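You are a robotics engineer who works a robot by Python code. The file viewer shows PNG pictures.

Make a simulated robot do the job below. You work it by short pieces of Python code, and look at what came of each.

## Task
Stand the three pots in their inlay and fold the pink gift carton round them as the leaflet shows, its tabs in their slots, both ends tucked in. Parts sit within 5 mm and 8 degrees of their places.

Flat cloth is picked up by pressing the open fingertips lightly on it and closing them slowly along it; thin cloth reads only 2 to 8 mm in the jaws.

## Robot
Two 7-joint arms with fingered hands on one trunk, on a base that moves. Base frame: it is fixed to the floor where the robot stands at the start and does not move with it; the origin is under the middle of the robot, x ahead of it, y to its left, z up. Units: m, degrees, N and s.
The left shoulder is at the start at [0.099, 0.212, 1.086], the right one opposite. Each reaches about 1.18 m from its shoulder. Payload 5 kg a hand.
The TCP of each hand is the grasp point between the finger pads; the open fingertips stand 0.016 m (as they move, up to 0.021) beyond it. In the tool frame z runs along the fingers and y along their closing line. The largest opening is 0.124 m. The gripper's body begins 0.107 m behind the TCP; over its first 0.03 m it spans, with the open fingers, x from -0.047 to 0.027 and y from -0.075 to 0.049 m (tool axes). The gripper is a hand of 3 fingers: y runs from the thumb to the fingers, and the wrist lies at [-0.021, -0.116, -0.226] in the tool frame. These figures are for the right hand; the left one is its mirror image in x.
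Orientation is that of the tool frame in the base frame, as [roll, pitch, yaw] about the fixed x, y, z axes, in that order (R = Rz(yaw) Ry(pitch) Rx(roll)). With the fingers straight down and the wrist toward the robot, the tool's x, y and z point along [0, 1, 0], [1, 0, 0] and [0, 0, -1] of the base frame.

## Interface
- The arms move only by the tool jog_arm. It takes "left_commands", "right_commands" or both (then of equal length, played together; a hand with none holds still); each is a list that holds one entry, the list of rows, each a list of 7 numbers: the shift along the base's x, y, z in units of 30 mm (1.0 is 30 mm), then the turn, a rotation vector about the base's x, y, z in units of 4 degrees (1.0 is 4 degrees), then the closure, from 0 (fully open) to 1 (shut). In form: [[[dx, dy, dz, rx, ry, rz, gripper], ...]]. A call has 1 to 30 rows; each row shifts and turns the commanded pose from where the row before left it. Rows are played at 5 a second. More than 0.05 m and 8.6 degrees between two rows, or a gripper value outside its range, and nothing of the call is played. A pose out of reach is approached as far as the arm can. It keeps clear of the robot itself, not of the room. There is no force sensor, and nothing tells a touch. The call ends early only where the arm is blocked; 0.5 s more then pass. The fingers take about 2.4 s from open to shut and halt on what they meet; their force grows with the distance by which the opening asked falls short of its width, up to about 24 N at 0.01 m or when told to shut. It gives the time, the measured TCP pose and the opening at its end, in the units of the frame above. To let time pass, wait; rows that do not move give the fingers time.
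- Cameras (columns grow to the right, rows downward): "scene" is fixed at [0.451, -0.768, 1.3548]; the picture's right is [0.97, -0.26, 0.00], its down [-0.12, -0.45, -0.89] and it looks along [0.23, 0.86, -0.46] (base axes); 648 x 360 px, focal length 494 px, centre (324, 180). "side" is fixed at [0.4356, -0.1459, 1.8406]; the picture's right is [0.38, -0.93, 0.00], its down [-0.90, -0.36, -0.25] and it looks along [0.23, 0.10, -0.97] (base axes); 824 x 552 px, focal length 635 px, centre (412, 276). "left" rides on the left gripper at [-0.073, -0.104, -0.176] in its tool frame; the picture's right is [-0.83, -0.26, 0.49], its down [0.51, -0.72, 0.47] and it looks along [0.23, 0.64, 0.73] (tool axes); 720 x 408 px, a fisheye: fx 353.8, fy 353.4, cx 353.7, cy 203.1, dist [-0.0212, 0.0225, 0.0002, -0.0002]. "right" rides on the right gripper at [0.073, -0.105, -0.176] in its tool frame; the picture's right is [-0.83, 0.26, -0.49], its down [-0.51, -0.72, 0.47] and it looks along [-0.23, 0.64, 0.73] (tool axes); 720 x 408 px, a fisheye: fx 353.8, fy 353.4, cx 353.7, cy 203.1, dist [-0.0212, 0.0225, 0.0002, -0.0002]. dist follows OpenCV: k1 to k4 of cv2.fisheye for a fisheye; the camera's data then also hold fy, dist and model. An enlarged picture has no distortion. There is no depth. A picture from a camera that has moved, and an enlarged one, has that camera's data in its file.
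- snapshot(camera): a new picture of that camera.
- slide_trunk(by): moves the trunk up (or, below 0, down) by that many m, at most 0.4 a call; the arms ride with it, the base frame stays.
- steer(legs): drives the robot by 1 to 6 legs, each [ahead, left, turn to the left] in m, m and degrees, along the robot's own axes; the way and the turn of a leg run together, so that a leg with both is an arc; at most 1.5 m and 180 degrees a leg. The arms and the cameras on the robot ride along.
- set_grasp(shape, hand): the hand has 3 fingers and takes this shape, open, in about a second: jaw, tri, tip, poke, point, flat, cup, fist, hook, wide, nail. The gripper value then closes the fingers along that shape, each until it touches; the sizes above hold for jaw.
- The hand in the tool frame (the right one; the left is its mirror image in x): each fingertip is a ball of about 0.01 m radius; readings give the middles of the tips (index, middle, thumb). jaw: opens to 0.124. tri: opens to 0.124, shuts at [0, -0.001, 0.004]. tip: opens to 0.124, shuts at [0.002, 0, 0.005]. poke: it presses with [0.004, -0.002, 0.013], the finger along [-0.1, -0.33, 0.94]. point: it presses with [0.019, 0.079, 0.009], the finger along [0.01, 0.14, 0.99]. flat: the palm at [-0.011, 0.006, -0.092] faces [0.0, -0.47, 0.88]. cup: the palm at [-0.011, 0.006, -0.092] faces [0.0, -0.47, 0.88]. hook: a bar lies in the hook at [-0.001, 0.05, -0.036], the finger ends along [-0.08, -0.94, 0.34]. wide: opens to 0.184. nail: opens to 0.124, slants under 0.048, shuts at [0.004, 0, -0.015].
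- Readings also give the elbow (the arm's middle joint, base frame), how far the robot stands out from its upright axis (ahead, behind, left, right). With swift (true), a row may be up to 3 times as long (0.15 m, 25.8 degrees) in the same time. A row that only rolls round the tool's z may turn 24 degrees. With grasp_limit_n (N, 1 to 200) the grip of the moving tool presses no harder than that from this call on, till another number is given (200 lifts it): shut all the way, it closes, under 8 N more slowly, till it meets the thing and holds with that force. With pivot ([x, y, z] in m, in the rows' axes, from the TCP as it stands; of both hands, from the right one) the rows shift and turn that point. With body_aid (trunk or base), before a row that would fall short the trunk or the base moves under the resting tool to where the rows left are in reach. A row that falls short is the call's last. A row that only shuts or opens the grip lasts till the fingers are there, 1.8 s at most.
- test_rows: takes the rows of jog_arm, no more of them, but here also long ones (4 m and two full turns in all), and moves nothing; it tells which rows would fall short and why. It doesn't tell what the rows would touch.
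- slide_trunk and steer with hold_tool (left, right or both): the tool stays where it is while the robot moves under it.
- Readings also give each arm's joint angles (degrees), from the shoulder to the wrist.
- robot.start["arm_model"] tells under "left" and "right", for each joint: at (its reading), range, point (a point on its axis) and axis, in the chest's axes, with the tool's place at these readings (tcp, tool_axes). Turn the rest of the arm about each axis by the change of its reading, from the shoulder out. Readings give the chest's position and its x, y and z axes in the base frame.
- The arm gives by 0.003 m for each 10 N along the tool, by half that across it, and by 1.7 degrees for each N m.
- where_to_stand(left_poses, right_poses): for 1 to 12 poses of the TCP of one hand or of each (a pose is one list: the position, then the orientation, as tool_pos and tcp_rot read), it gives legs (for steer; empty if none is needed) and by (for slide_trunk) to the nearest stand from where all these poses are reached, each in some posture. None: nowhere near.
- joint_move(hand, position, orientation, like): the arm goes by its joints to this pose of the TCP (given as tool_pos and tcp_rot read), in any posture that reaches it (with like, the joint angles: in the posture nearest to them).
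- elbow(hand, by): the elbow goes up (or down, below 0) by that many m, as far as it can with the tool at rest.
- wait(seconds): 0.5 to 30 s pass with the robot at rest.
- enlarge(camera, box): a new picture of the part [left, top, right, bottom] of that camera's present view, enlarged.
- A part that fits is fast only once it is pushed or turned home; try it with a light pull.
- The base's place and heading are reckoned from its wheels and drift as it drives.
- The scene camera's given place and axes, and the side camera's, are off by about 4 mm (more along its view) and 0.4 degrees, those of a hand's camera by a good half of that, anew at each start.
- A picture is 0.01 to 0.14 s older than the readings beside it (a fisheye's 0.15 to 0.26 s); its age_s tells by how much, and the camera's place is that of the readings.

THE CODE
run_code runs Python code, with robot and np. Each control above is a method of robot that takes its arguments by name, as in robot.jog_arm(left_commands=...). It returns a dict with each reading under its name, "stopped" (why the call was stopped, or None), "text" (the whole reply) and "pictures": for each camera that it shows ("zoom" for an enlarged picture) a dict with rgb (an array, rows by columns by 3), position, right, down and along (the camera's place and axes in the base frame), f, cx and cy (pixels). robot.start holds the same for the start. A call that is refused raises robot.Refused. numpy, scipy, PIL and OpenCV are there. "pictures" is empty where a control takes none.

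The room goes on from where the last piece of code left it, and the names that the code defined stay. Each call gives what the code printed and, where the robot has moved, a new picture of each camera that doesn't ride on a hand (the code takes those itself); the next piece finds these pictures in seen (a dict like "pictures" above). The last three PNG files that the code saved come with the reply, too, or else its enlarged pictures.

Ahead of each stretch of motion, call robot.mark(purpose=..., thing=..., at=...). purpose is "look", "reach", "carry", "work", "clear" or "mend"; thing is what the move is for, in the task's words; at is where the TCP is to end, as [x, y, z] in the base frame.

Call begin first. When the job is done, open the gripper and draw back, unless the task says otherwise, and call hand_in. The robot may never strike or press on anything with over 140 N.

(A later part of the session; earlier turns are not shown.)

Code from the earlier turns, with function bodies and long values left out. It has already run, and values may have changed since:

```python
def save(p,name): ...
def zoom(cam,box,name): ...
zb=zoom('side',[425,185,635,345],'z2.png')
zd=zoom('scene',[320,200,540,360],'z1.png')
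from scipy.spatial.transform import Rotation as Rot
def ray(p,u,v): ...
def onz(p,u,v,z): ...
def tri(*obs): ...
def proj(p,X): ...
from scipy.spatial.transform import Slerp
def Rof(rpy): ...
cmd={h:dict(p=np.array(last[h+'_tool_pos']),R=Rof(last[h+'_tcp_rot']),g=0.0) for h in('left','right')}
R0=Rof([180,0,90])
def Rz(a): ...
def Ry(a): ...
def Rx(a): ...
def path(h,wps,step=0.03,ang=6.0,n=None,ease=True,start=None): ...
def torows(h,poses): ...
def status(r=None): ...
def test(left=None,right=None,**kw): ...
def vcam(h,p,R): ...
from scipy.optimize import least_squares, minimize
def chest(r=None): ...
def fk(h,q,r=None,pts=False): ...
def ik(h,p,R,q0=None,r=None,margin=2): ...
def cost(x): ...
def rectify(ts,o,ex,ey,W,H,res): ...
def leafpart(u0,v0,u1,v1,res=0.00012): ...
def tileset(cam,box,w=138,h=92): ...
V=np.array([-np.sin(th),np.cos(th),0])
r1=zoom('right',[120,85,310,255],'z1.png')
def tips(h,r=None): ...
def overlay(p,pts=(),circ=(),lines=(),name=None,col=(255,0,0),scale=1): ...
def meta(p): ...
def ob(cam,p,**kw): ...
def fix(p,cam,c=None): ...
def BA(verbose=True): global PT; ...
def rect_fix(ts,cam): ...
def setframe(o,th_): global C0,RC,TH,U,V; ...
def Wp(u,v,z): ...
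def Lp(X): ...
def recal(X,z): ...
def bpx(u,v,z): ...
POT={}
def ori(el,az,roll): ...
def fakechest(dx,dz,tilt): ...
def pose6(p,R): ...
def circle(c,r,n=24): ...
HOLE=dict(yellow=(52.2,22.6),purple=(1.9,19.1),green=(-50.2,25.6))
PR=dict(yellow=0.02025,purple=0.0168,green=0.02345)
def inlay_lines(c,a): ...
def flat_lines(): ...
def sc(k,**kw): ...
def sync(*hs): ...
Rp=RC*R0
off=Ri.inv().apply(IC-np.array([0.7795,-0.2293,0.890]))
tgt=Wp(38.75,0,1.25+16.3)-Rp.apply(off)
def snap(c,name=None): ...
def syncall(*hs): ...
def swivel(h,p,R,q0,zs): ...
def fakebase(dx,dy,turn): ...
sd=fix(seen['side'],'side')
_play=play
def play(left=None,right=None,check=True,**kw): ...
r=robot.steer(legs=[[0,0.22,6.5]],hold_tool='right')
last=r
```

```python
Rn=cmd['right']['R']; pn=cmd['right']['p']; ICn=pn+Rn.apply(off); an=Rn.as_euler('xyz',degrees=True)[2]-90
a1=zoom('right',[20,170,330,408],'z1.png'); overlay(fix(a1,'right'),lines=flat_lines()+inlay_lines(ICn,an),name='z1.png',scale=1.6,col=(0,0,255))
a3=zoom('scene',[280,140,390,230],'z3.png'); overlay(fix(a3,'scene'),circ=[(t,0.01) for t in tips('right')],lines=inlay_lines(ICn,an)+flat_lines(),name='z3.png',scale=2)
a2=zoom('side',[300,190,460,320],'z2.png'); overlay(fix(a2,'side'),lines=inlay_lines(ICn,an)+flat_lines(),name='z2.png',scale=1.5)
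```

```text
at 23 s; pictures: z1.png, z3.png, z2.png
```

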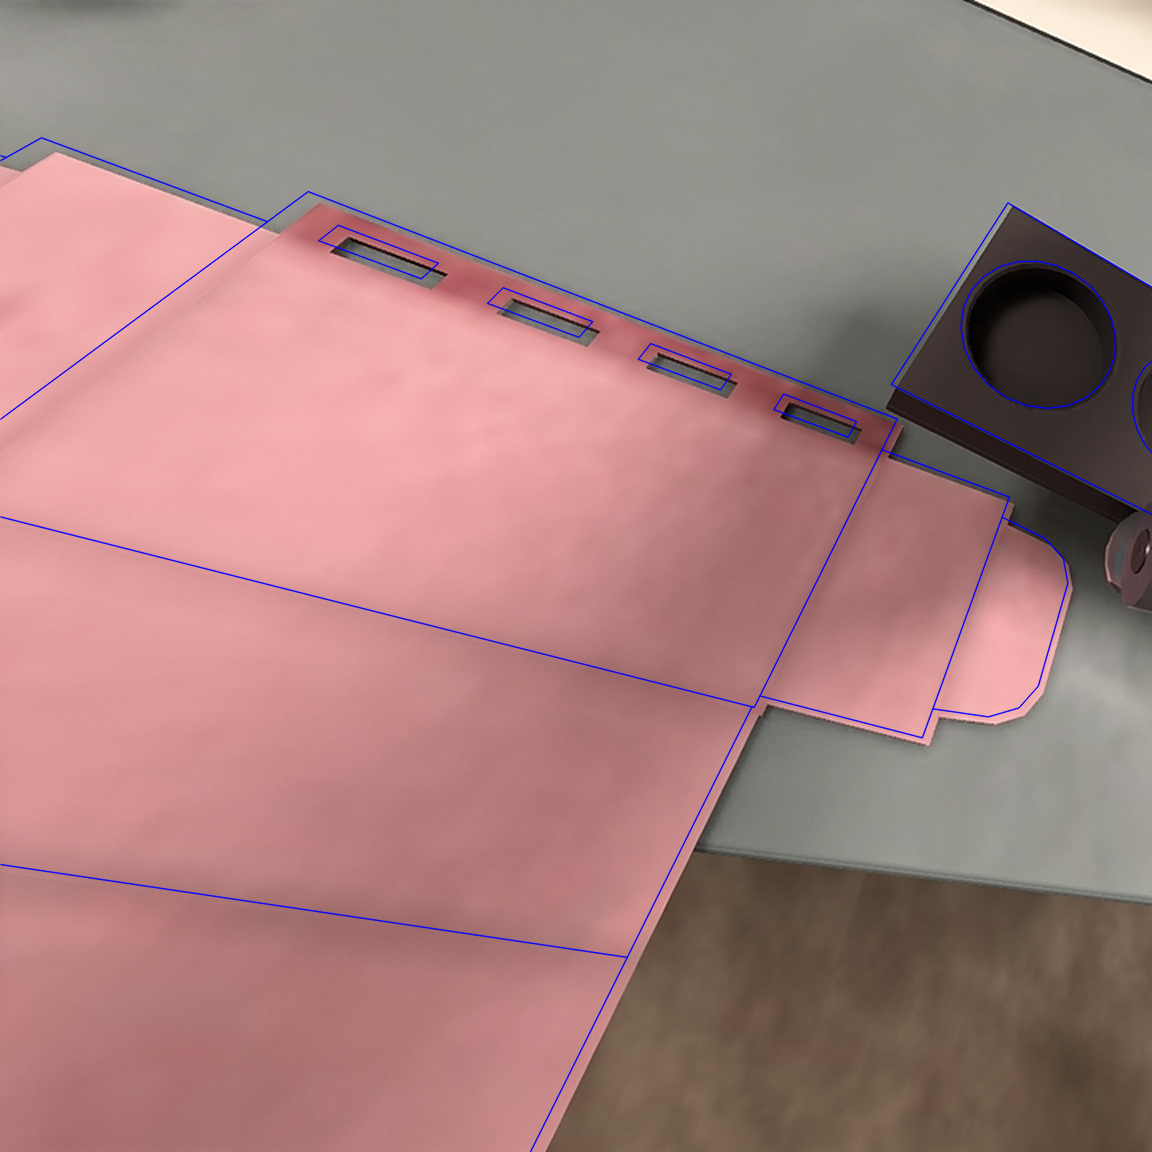

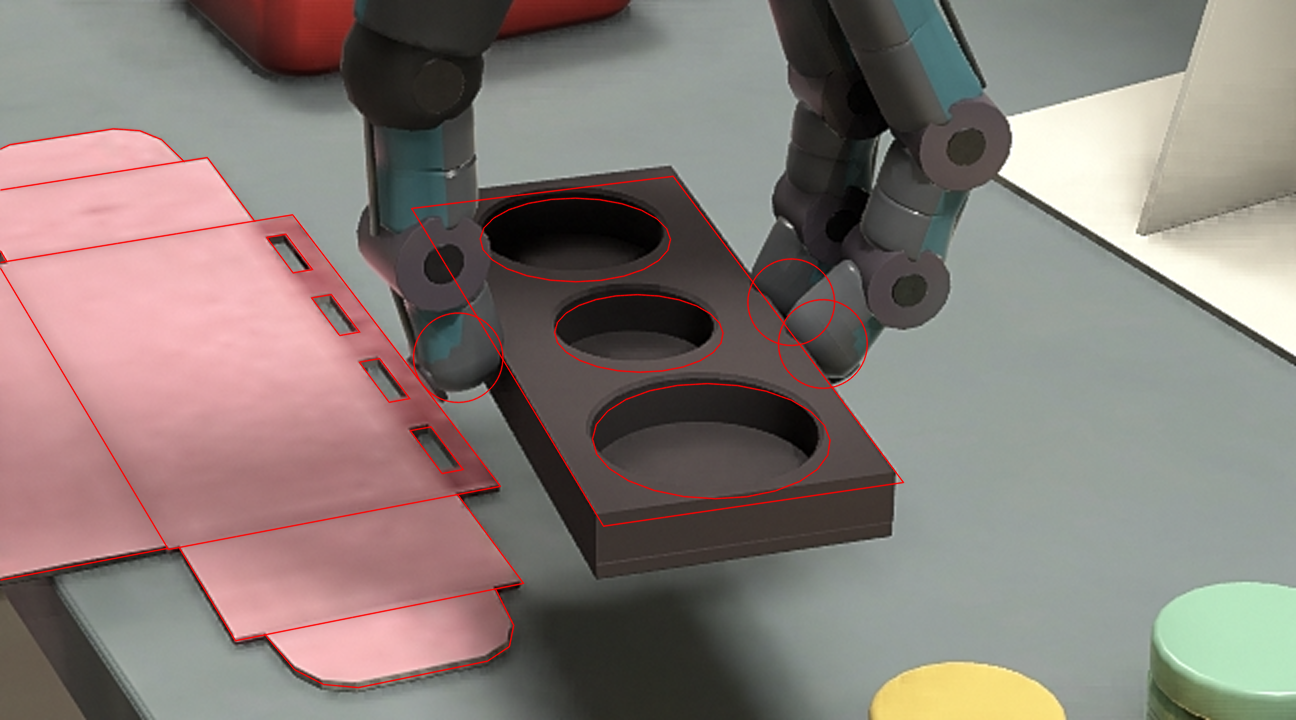

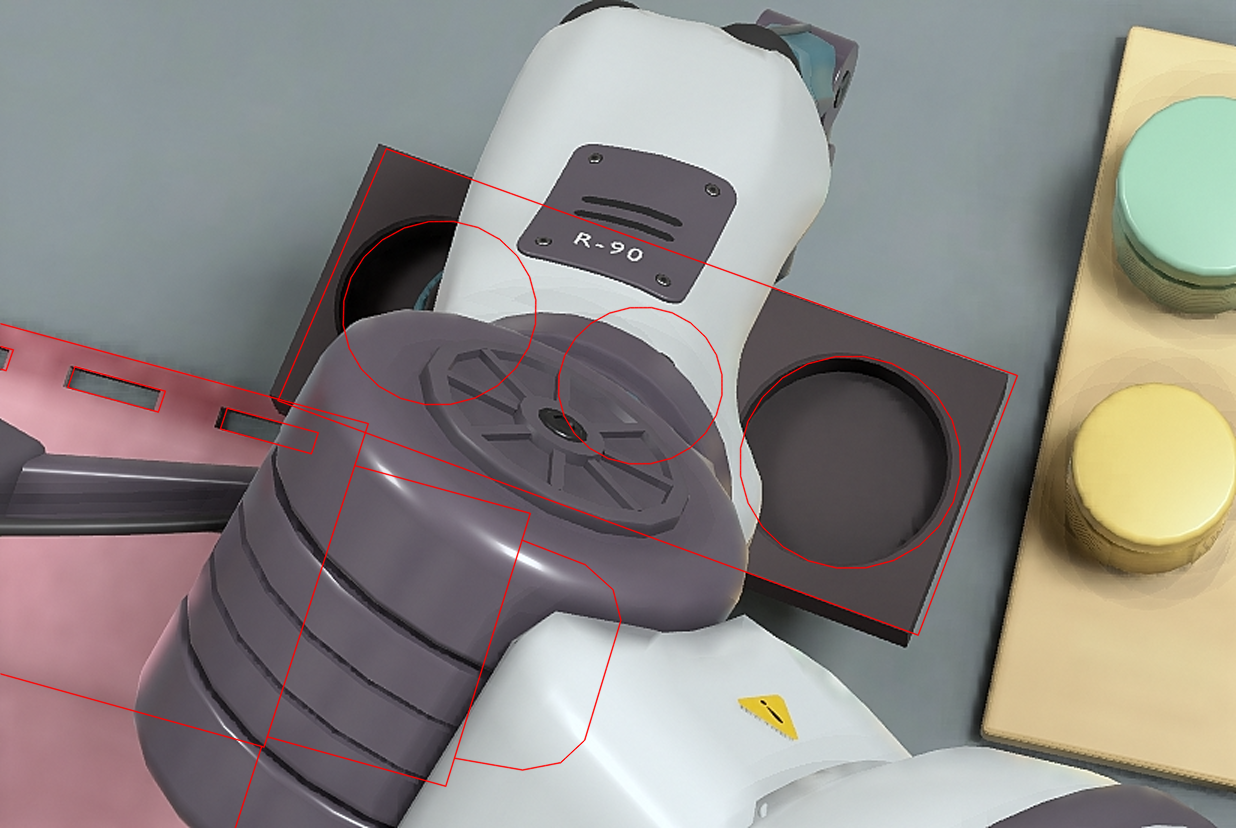

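```python
def us(k,u,v): return ((u+0.5)/k-0.5,(v+0.5)/k-0.5)
S=fix(a3,'scene');Dd=fix(a2,'side')
q=[tri((S,*us(2,*a)),(Dd,*us(1.5,*b))) for a,b in[((670,166),(380,145)),((895,470),(1009,375)),((597,515),(910,632))]]; print(q)
q=[x[0] for x in q]; cen=(q[0]+q[2])/2; d=q[0]-q[1]; an2=np.degrees(np.arctan2(-d[0],d[1])); print(cen,cen-ICn,an2,an,d[2])
dA=np.degrees(TH)-an2; Rp=Rz(dA)*Rn
goal=Wp(38.75,0,1.25+16.3)
tgt=goal+Rz(dA).apply(pn-cen); hov=tgt+[0,0,0.007]; print(tgt)
s=path('right',[(hov+[0.012,-0.025,0.02],Rp),(hov,Rp)],step=0.028)
play(right=s)
a3=zoom('scene',[240,145,350,235],'z3.png'); overlay(fix(a3,'scene'),lines=inlay_lines(goal+[0,0,0.007],np.degrees(TH))+flat_lines(),name='z3.png',scale=2)
a1=zoom('right',[130,150,400,408],'z1.png'); overlay(fix(a1,'right'),lines=flat_lines()+inlay_lines(goal+[0,0,0.007],np.degrees(TH)),name='z1.png',scale=1.5,col=(0,0,255))
a2=zoom('side',[200,200,380,320],'z2.png'); overlay(fix(a2,'side'),lines=inlay_lines(goal+[0,0,0.007],np.degrees(TH))+flat_lines(),name='z2.png',scale=1.5)
```

```text
[(array([0.7058, 0.0773, 0.9428]), [0.0, 0.0]), (array([ 0.709 , -0.0806,  0.9428]), [0.0, 0.0]), (array([ 0.6435, -0.0821,  0.9423]), [0.2, 0.2])]
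[ 0.6746 -0.0024  0.9425] [-0.0005  0.0014  0.002 ] 1.1752168077515093 1.5000000000000142 -1.83076901201229e-05
[0.6056 0.1481 0.8814]
left [0.4058, 0.6264, 0.9752] [-179.9, 50.1, 103.4] gap 0.1236 err mm [ 0.1 -0.5 -0.3] deg [0. 0. 0.] q [97.0, 106.3, -104.4, 130.0, 133.2, -11.9, -2.3]
right [0.6066, 0.1489, 0.8897] [179.9, 0.0, 97.1] gap 0.0596 err mm [1.  0.8 1.3] deg [ 0.  -0.1  0.3] q [-55.6, 134.1, 51.5, 128.4, 34.8, -63.6, 103.0]
t 24.8 stopped None
at 25 s; pictures: scene, side, z3.png, z1.png, z2.png
```

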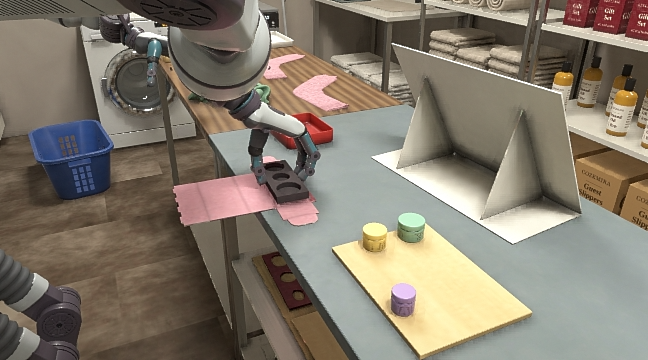

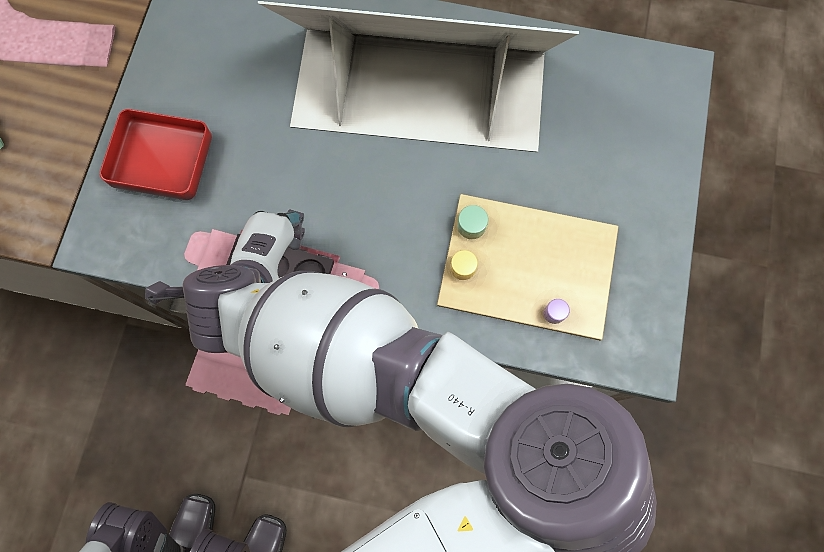

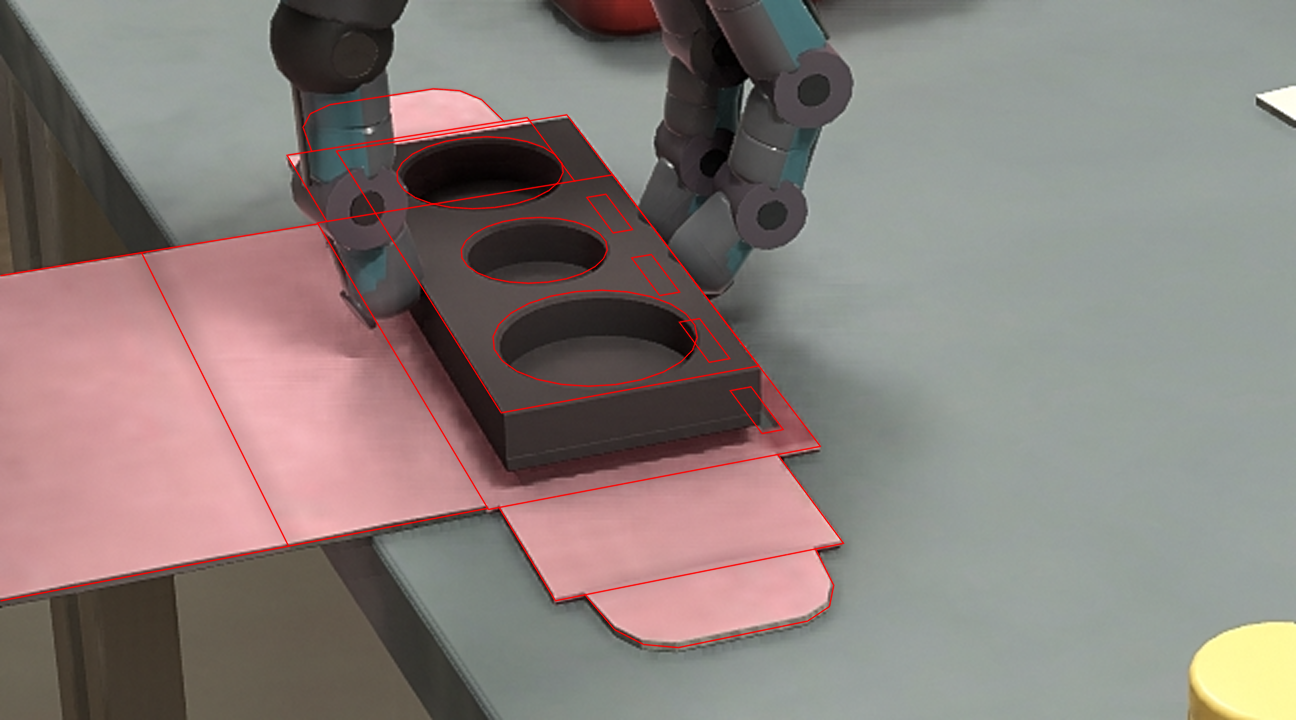

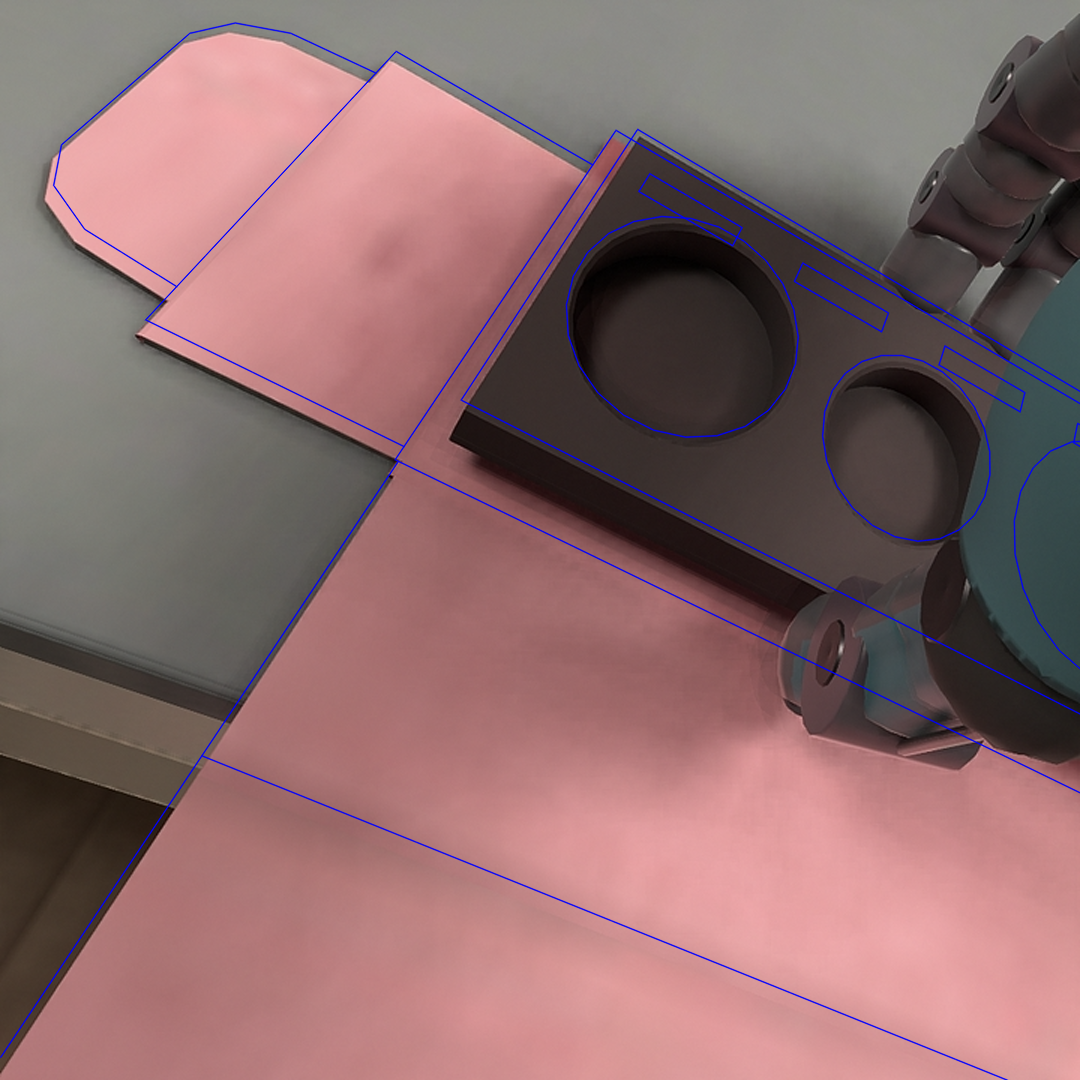

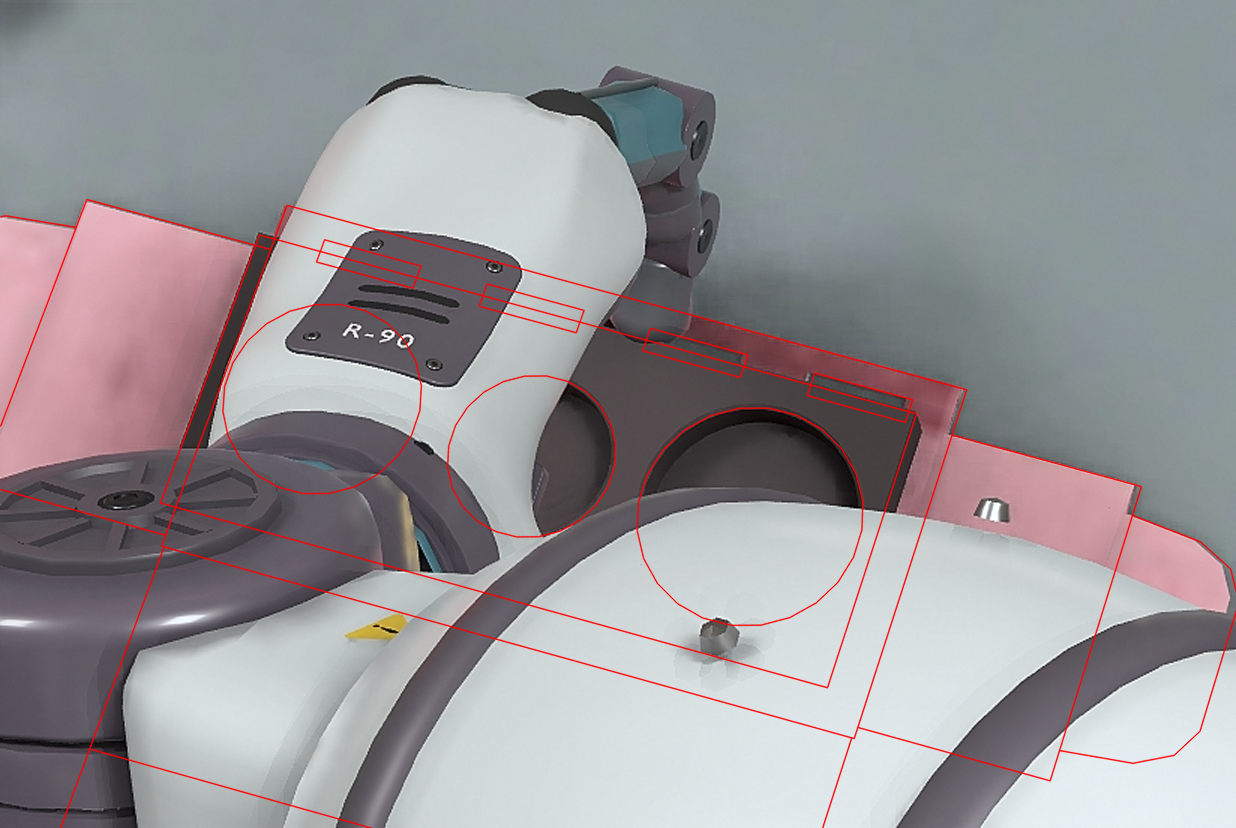

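```python
for n,o in dict(green=[(zb,'side',216,117),(zd,'scene',282,44),(r1,'right',268,181)],yellow=[(zb,'side',185,267),(zd,'scene',200,67),(r1,'right',192,288)],purple=[(zb,'side',510,429),(zd,'scene',265,204),(r1,'right',509,499)]).items():
    POT[n],e=tri(*[(fix(p,c),u,v) for p,c,u,v in o]); print(n,POT[n],e)
B2C={'right':np.array([0.0005,-0.0014,-0.0015])}  # commanded minus true
def gap2g(gap): return float(np.clip((0.1236-gap)/0.1165,0,1))
pdn=hov-[0,0,0.008]
play(right=path('right',[(pdn,)],n=3),quiet=True)
robot.mark(purpose='clear',thing='inlay',at=[float(x) for x in pdn+[0,0,0.04]])
play(right=[(pdn,Rp,0.33)],quiet=True)
Ry_=Rz(-35)*R0
def potTCP(n,R,top=None):
    P=np.array(POT[n] if top is None else top); return P-R.apply([-0.0035,-0.0015,0])+[0,0,-0.001]+B2C['right']
pg=potTCP('yellow',Ry_); pre=pg+[0,0,0.035]
Rm=Slerp([0,1],Rot.concatenate([Rp,Ry_]))
s=path('right',[(pdn+[0,0,0.03],Rp,0.33),(pdn+[0.02,-0.05,0.06],Rm(0.2),0.38),(pre+[-0.01,0.035,0.015],Rm(0.9),0.5),(pre,Ry_,0.5)],step=0.032)
robot.mark(purpose='reach',thing='yellow pot',at=[float(x) for x in pg])
play(right=s)
print(last['right_fingertips'])
a3=zoom('scene',[330,180,450,270],'z3.png'); overlay(fix(a3,'scene'),lines=[circle(POT[n],PR[n]) for n in POT],circ=[(t,0.01) for t in tips('right')],name='z3.png',scale=1.5)
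a1=zoom('right',[200,170,440,408],'z1.png'); overlay(fix(a1,'right'),lines=[circle(POT[n],PR[n]) for n in POT],name='z1.png',scale=1.2,col=(0,0,255))
a2=zoom('side',[200,200,380,320],'z2.png'); overlay(fix(a2,'side'),lines=inlay_lines(goal,np.degrees(TH))+flat_lines(),name='z2.png',scale=1.5)
```

```text
green [ 0.7845 -0.1058  0.9045] [0.3, 0.3, 0.5]
yellow [ 0.7137 -0.1179  0.903 ] [0.4, 0.1, 0.5]
purple [ 0.6982 -0.275   0.904 ] [0.7, 0.4, 1.0]
left [0.4058, 0.6264, 0.9752] [-179.9, 50.1, 103.4] gap 0.1236 err mm [ 0.1 -0.5 -0.3] deg [0. 0. 0.] q [97.0, 106.5, -104.0, 130.1, 133.1, -12.0, -2.1]
right [0.7164, -0.1186, 0.9351] [179.8, -0.2, 55.2] gap 0.0618 err mm [-1.1 -1.3 -0.4] deg [ 0.  -0.3  0.2] q [-46.3, 116.2, 48.8, 114.9, 48.8, -70.6, 105.0]
t 30.0 stopped None
[[0.0082, 0.0414, 0.0048], [-0.0152, 0.0419, 0.0047], [-0.0001, -0.043, 0.0034]]
at 30 s; pictures: scene, side, z3.png, z1.png, z2.png
```

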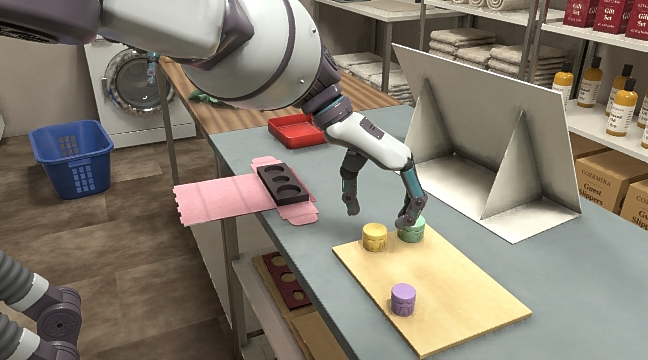

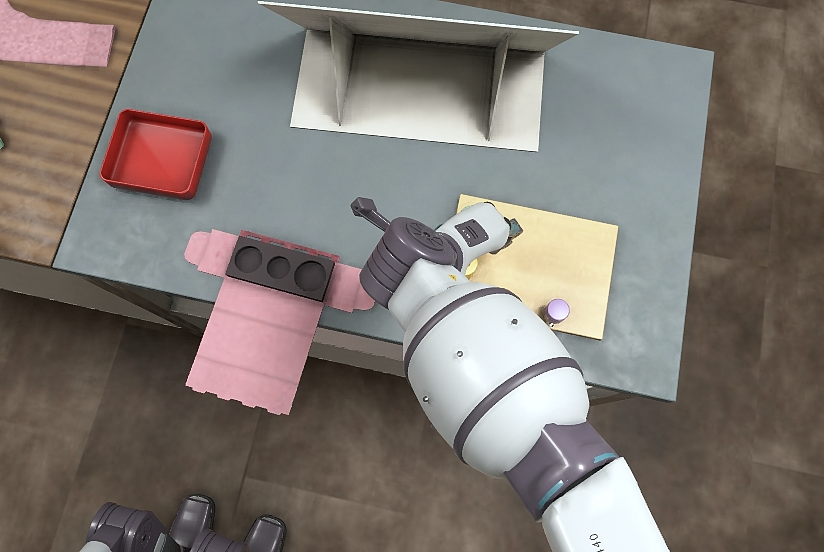

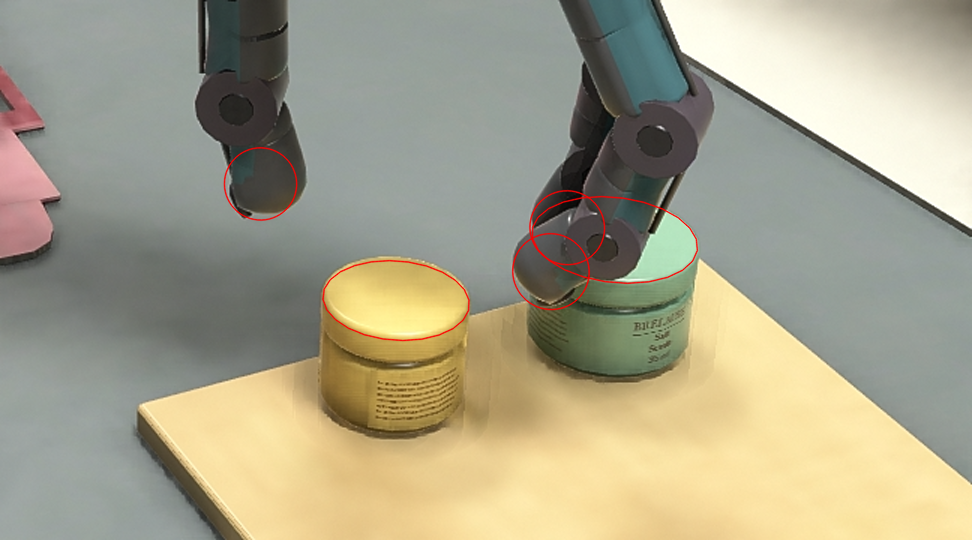

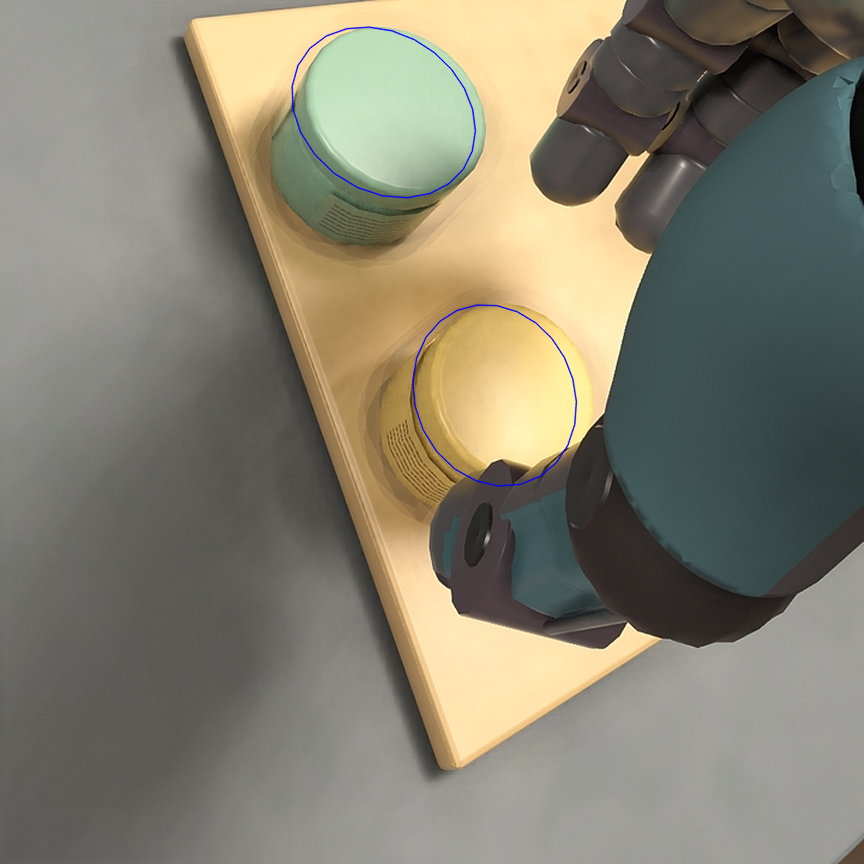

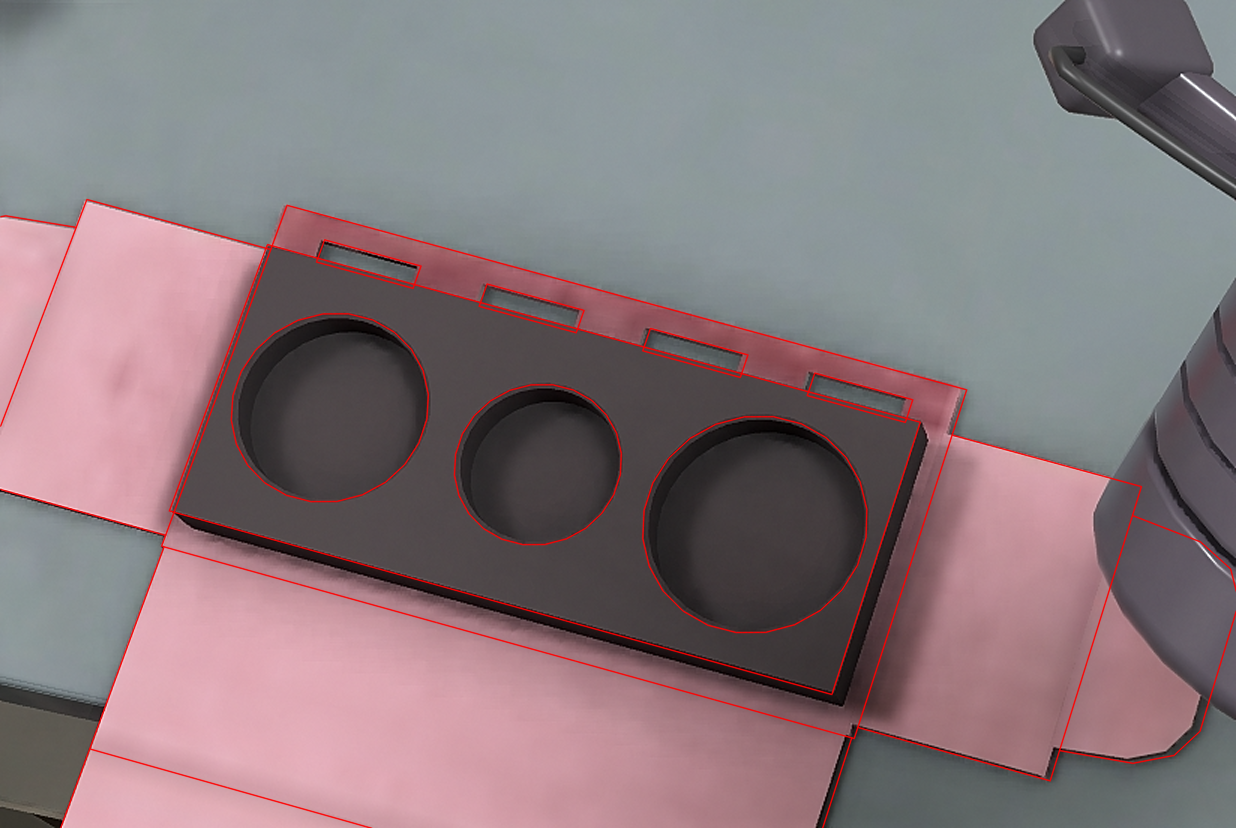

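```python
def hfix(p,h):
    q=fix(p,h); q['position']=q['position']+cmd[h]['p']-B2C[h]-np.array(last[h+'_tool_pos']); return q
def holetop(n,dz=0): return goal+V*HOLE[n][0]/1000+[0,0,dz]
PH={n:POT[n][2]-0.8692 for n in POT}; print(PH)
def grab(n,R,pg):
    play(right=path('right',[(pg,R)],step=0.015),quiet=True)
    play(right=[(pg,R,gap2g(2*PR[n]-0.016))],grasp_limit_n=7); print(last['right_fingertips'])
def carry(n,R,pg,Rt,dz=0.006):
    top=holetop(n,dz+PH[n]); hv=potTCP(n,Rt,top); Rm=Slerp([0,1],Rot.concatenate([R,Rt])); d=hv-pg; d[2]=0; d/=np.linalg.norm(d); zt=0.965
    s=path('right',[(pg+[0,0,0.03],R),(np.r_[(pg+d*0.04)[:2],zt],Rm(0.1)),(np.r_[(hv-d*0.04)[:2],zt],Rm(0.9)),(hv+[0,0,0.012],Rt),(hv,Rt)],step=0.03)
    robot.mark(purpose='carry',thing=n+' pot',at=[float(x) for x in hv-[0,0,dz+0.012]])
    play(right=s); return top,hv
def cyl(top,n): return [circle(top,PR[n]),circle(top-[0,0,PH[n]],PR[n])]
def look_pot(n,top):
    global a1,a3
    c=proj(fix(seen['scene'],'scene'),top-[0,0,0.02])[0]
    a3=zoom('scene',[int(c[0]-45),int(c[1]-28),int(c[0]+45),int(c[1]+28)],'z3.png'); overlay(fix(a3,'scene'),lines=cyl(top,n)+inlay_lines(goal,np.degrees(TH)),name='z3.png',scale=1.6)
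    a1=zoom('right',[240,210,410,380],'z1.png'); overlay(hfix(a1,'right'),lines=cyl(top,n)+inlay_lines(goal,np.degrees(TH)),name='z1.png',scale=1.3,col=(0,0,255))
grab('yellow',Ry_,pg)
Rt=RC*R0
top,hv=carry('yellow',Ry_,pg,Rt); look_pot('yellow',top)
```

```text
{'green': np.float64(0.035272509584606926), 'yellow': np.float64(0.03380916536168144), 'purple': np.float64(0.03476173663517623)}
left [0.4058, 0.6265, 0.9751] [-179.9, 50.1, 103.4] gap 0.1236 err mm [ 0.1 -0.4 -0.4] deg [0. 0. 0.] q [97.0, 106.5, -104.0, 130.1, 133.1, -12.0, -2.1]
right [0.718, -0.118, 0.9017] [179.7, -0.1, 55.3] gap 0.0327 err mm [ 0.5 -0.7  1.2] deg [-0.1 -0.3  0.3] q [-49.2, 117.5, 47.6, 113.5, 46.1, -68.4, 107.9]
t 32.7 stopped None
[[0.0078, 0.0242, 0.0046], [-0.0163, 0.0257, 0.0044], [0.0003, -0.0286, 0.0033]]
left [0.4058, 0.6265, 0.9751] [-179.9, 50.1, 103.4] gap 0.1236 err mm [ 0.1 -0.4 -0.4] deg [0. 0. 0.] q [96.9, 106.6, -103.8, 130.2, 133.0, -12.0, -2.0]
right [0.5995, 0.2019, 0.9188] [180.0, -0.3, 96.6] gap 0.0313 err mm [-0.  -0.2  2.2] deg [0.3 0.  0.1] q [-52.4, 141.0, 53.6, 128.6, 40.4, -66.7, 107.0]
t 36.4 stopped None
at 36 s; pictures: scene, side, z3.png, z1.png
```

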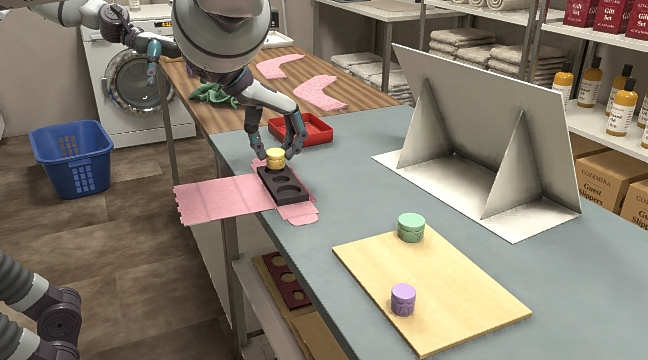

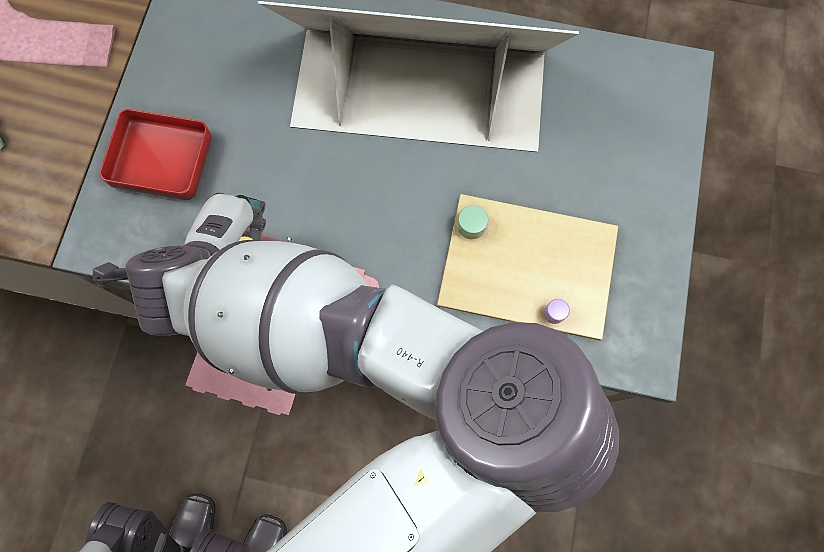

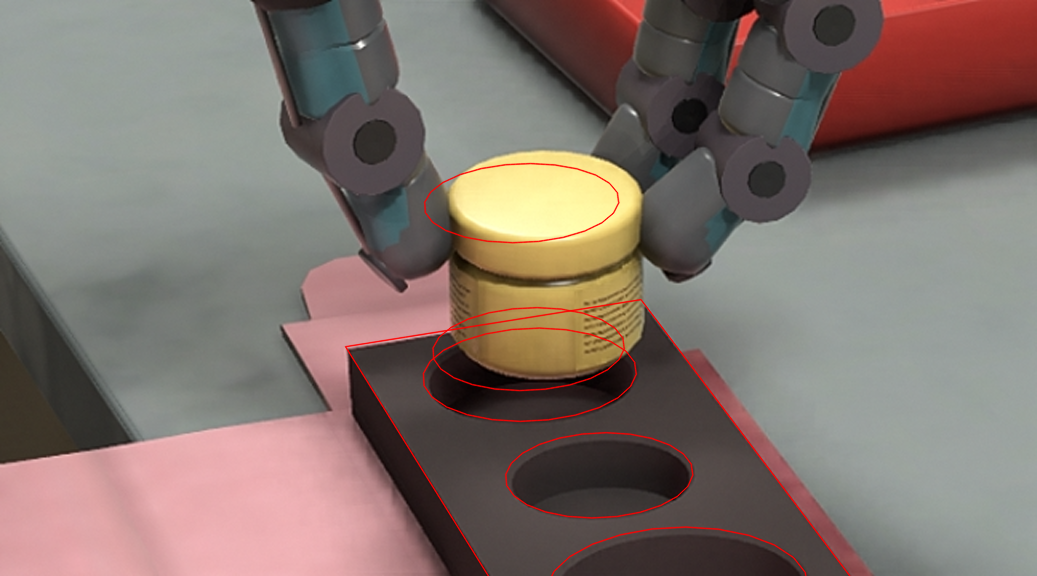

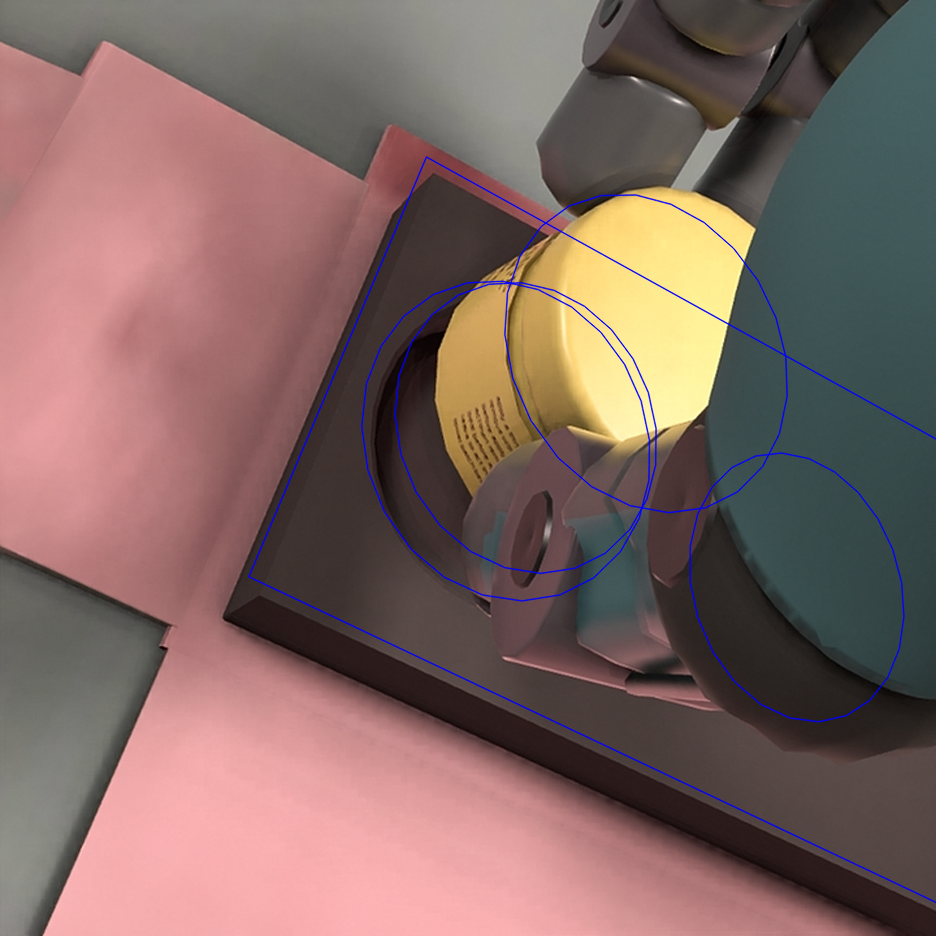

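```python
def camshift(p,pairs,k=1,prior=0.004):
    "shift a hand camera's place so that known points fall on their pixels"
    def mk(x): q=dict(p); q['position']=p['position']+x; return q
    def f(x): return np.r_[np.concatenate([proj(mk(x),X)[0]-us(k,*uv) for X,uv in pairs]),x/prior]
    s=least_squares(f,np.zeros(3),x_scale=1e-3); print('cam shift mm',(s.x*1000).round(1),'res',np.abs(s.fun[:-3]).max().round(1)); return mk(s.x)
def dcirc(p,c,r,uv):
    P=proj(p,circle(c,r,720)); d=np.linalg.norm(P-uv,axis=1); i=d.argmin(); cc=P.mean(0)
    return d[i]*np.sign(np.linalg.norm(uv-cc)-np.linalg.norm(P[i]-cc))
def fitpot(n,top,obs):
    "obs: (pic,k,dz below top,dr,[pixels])"
    def f(x): return np.r_[[dcirc(p,top+x-[0,0,dz],PR[n]+dr,np.array(us(k,*uv))) for p,k,dz,dr,L in obs for uv in L],x/0.01]
    s=least_squares(f,np.zeros(3),x_scale=1e-3,diff_step=None,jac='3-point'); print('pot offset uvz',(Lp(C0+s.x)).round(1),'res',s.fun[:-3].round(1)); return s.x
IL=inlay_lines(goal,np.degrees(TH))[0]
H=camshift(hfix(a1,'right'),[(IL[1],(434,174)),(IL[0],(260,596)),(Wp(74.9,130,1.25),(104,41)),(Wp(86.3,84,1.25),(389,126)),(Wp(2.7,84,1.25),(174,625))],1.3)
S=fix(a3,'scene'); h=PH['yellow']
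x=fitpot('yellow',top,[(S,1.6,0.001,0,[(450,196),(641,194),(548,151)]),(S,1.6,h-0.001,-0.0005,[(548,380),(643,335),(453,345)]),(H,1.3,0.001,0,[(655,187),(600,200),(740,218)]),(H,1.3,h-0.001,-0.0005,[(437,380),(452,455),(455,320)])])
```

```text
cam shift mm [1.  2.2 1.4] res 4.7
pot offset uvz [ 4.6 -1.8  2.5] res [-1.6 -0.6  3.5  3.8 -0.5  3.5 -0.6 -1.   0.9  0.6 -2.1  2.2]
at 36 s; pictures: none, as the robot has not moved
```

```python
p1=cmd['right']['p']-x-[0,0,0.004]
play(right=path('right',[(p1,)],n=2))
top=holetop('yellow',0.002+PH['yellow']); look_pot('yellow',top)
```

```text
left [0.4058, 0.6266, 0.975] [-179.9, 50.1, 103.4] gap 0.1236 err mm [ 0.1 -0.3 -0.5] deg [0. 0. 0.] q [96.9, 106.6, -103.8, 130.2, 133.0, -12.0, -2.0]
right [0.5938, 0.2032, 0.9111] [179.9, -0.4, 96.5] gap 0.0317 err mm [-0.9 -0.2  1. ] deg [ 0.4 -0.1 -0. ] q [-53.2, 141.3, 53.3, 129.0, 39.2, -67.3, 108.1]
t 37.0 stopped None
at 37 s; pictures: scene, side, z3.png, z1.png
```

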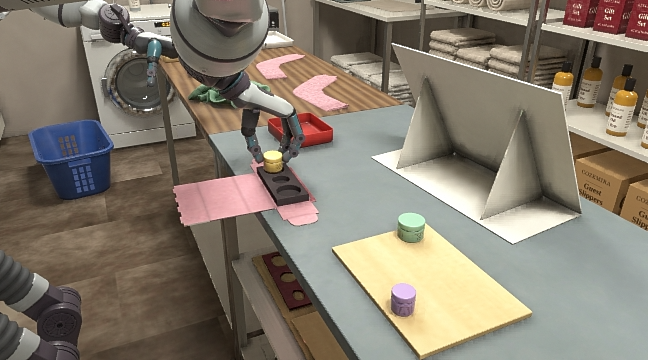

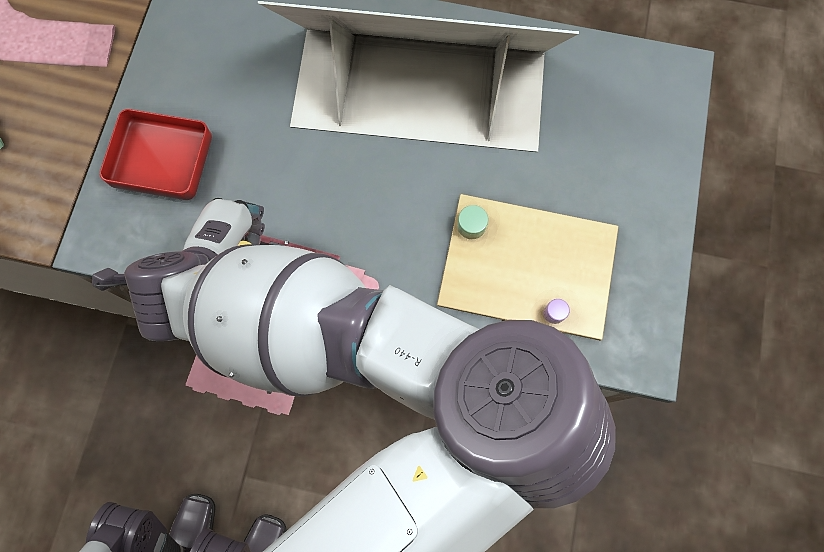

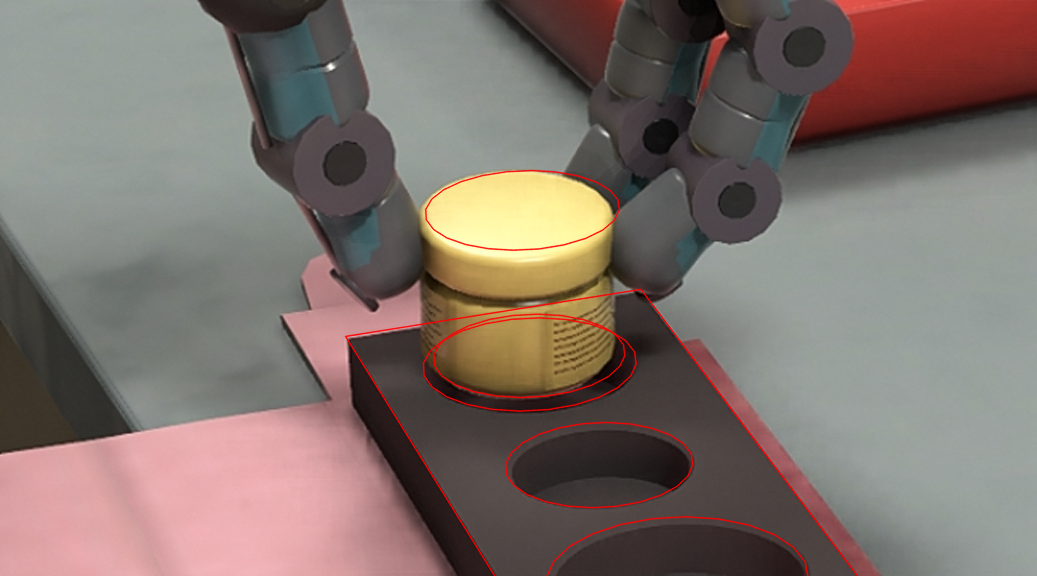

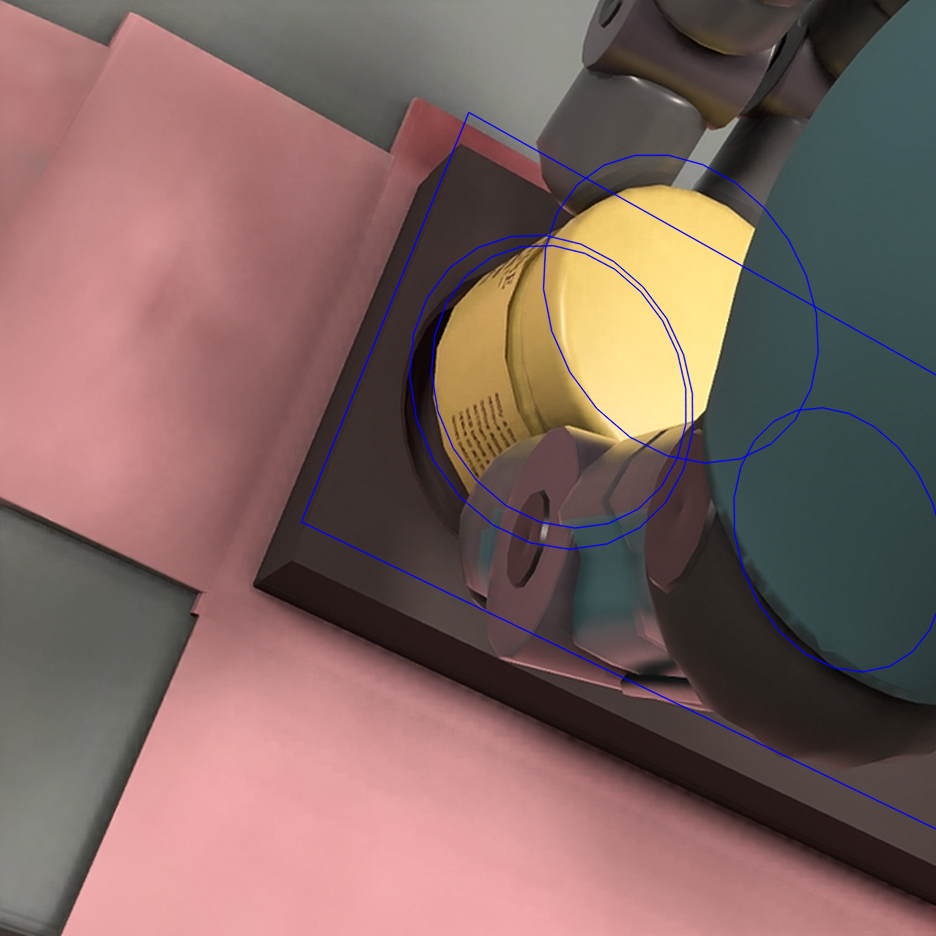

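```python
r=robot.snapshot(camera='right'); print({k:v for k,v in r.items() if k!='pictures'})
look_pot('yellow',top); print(a1['position'],a1['age_s'],vcam('right',last['right_tool_pos'],Rof(last['right_tcp_rot']))['position'])
```

```text
{'stopped': None, 'text': 'taken', 'taken': ''}
[0.4809 0.2622 1.0881] 0.197 [0.481  0.2626 1.0874]
at 37 s; pictures: z3.png, z1.png
```

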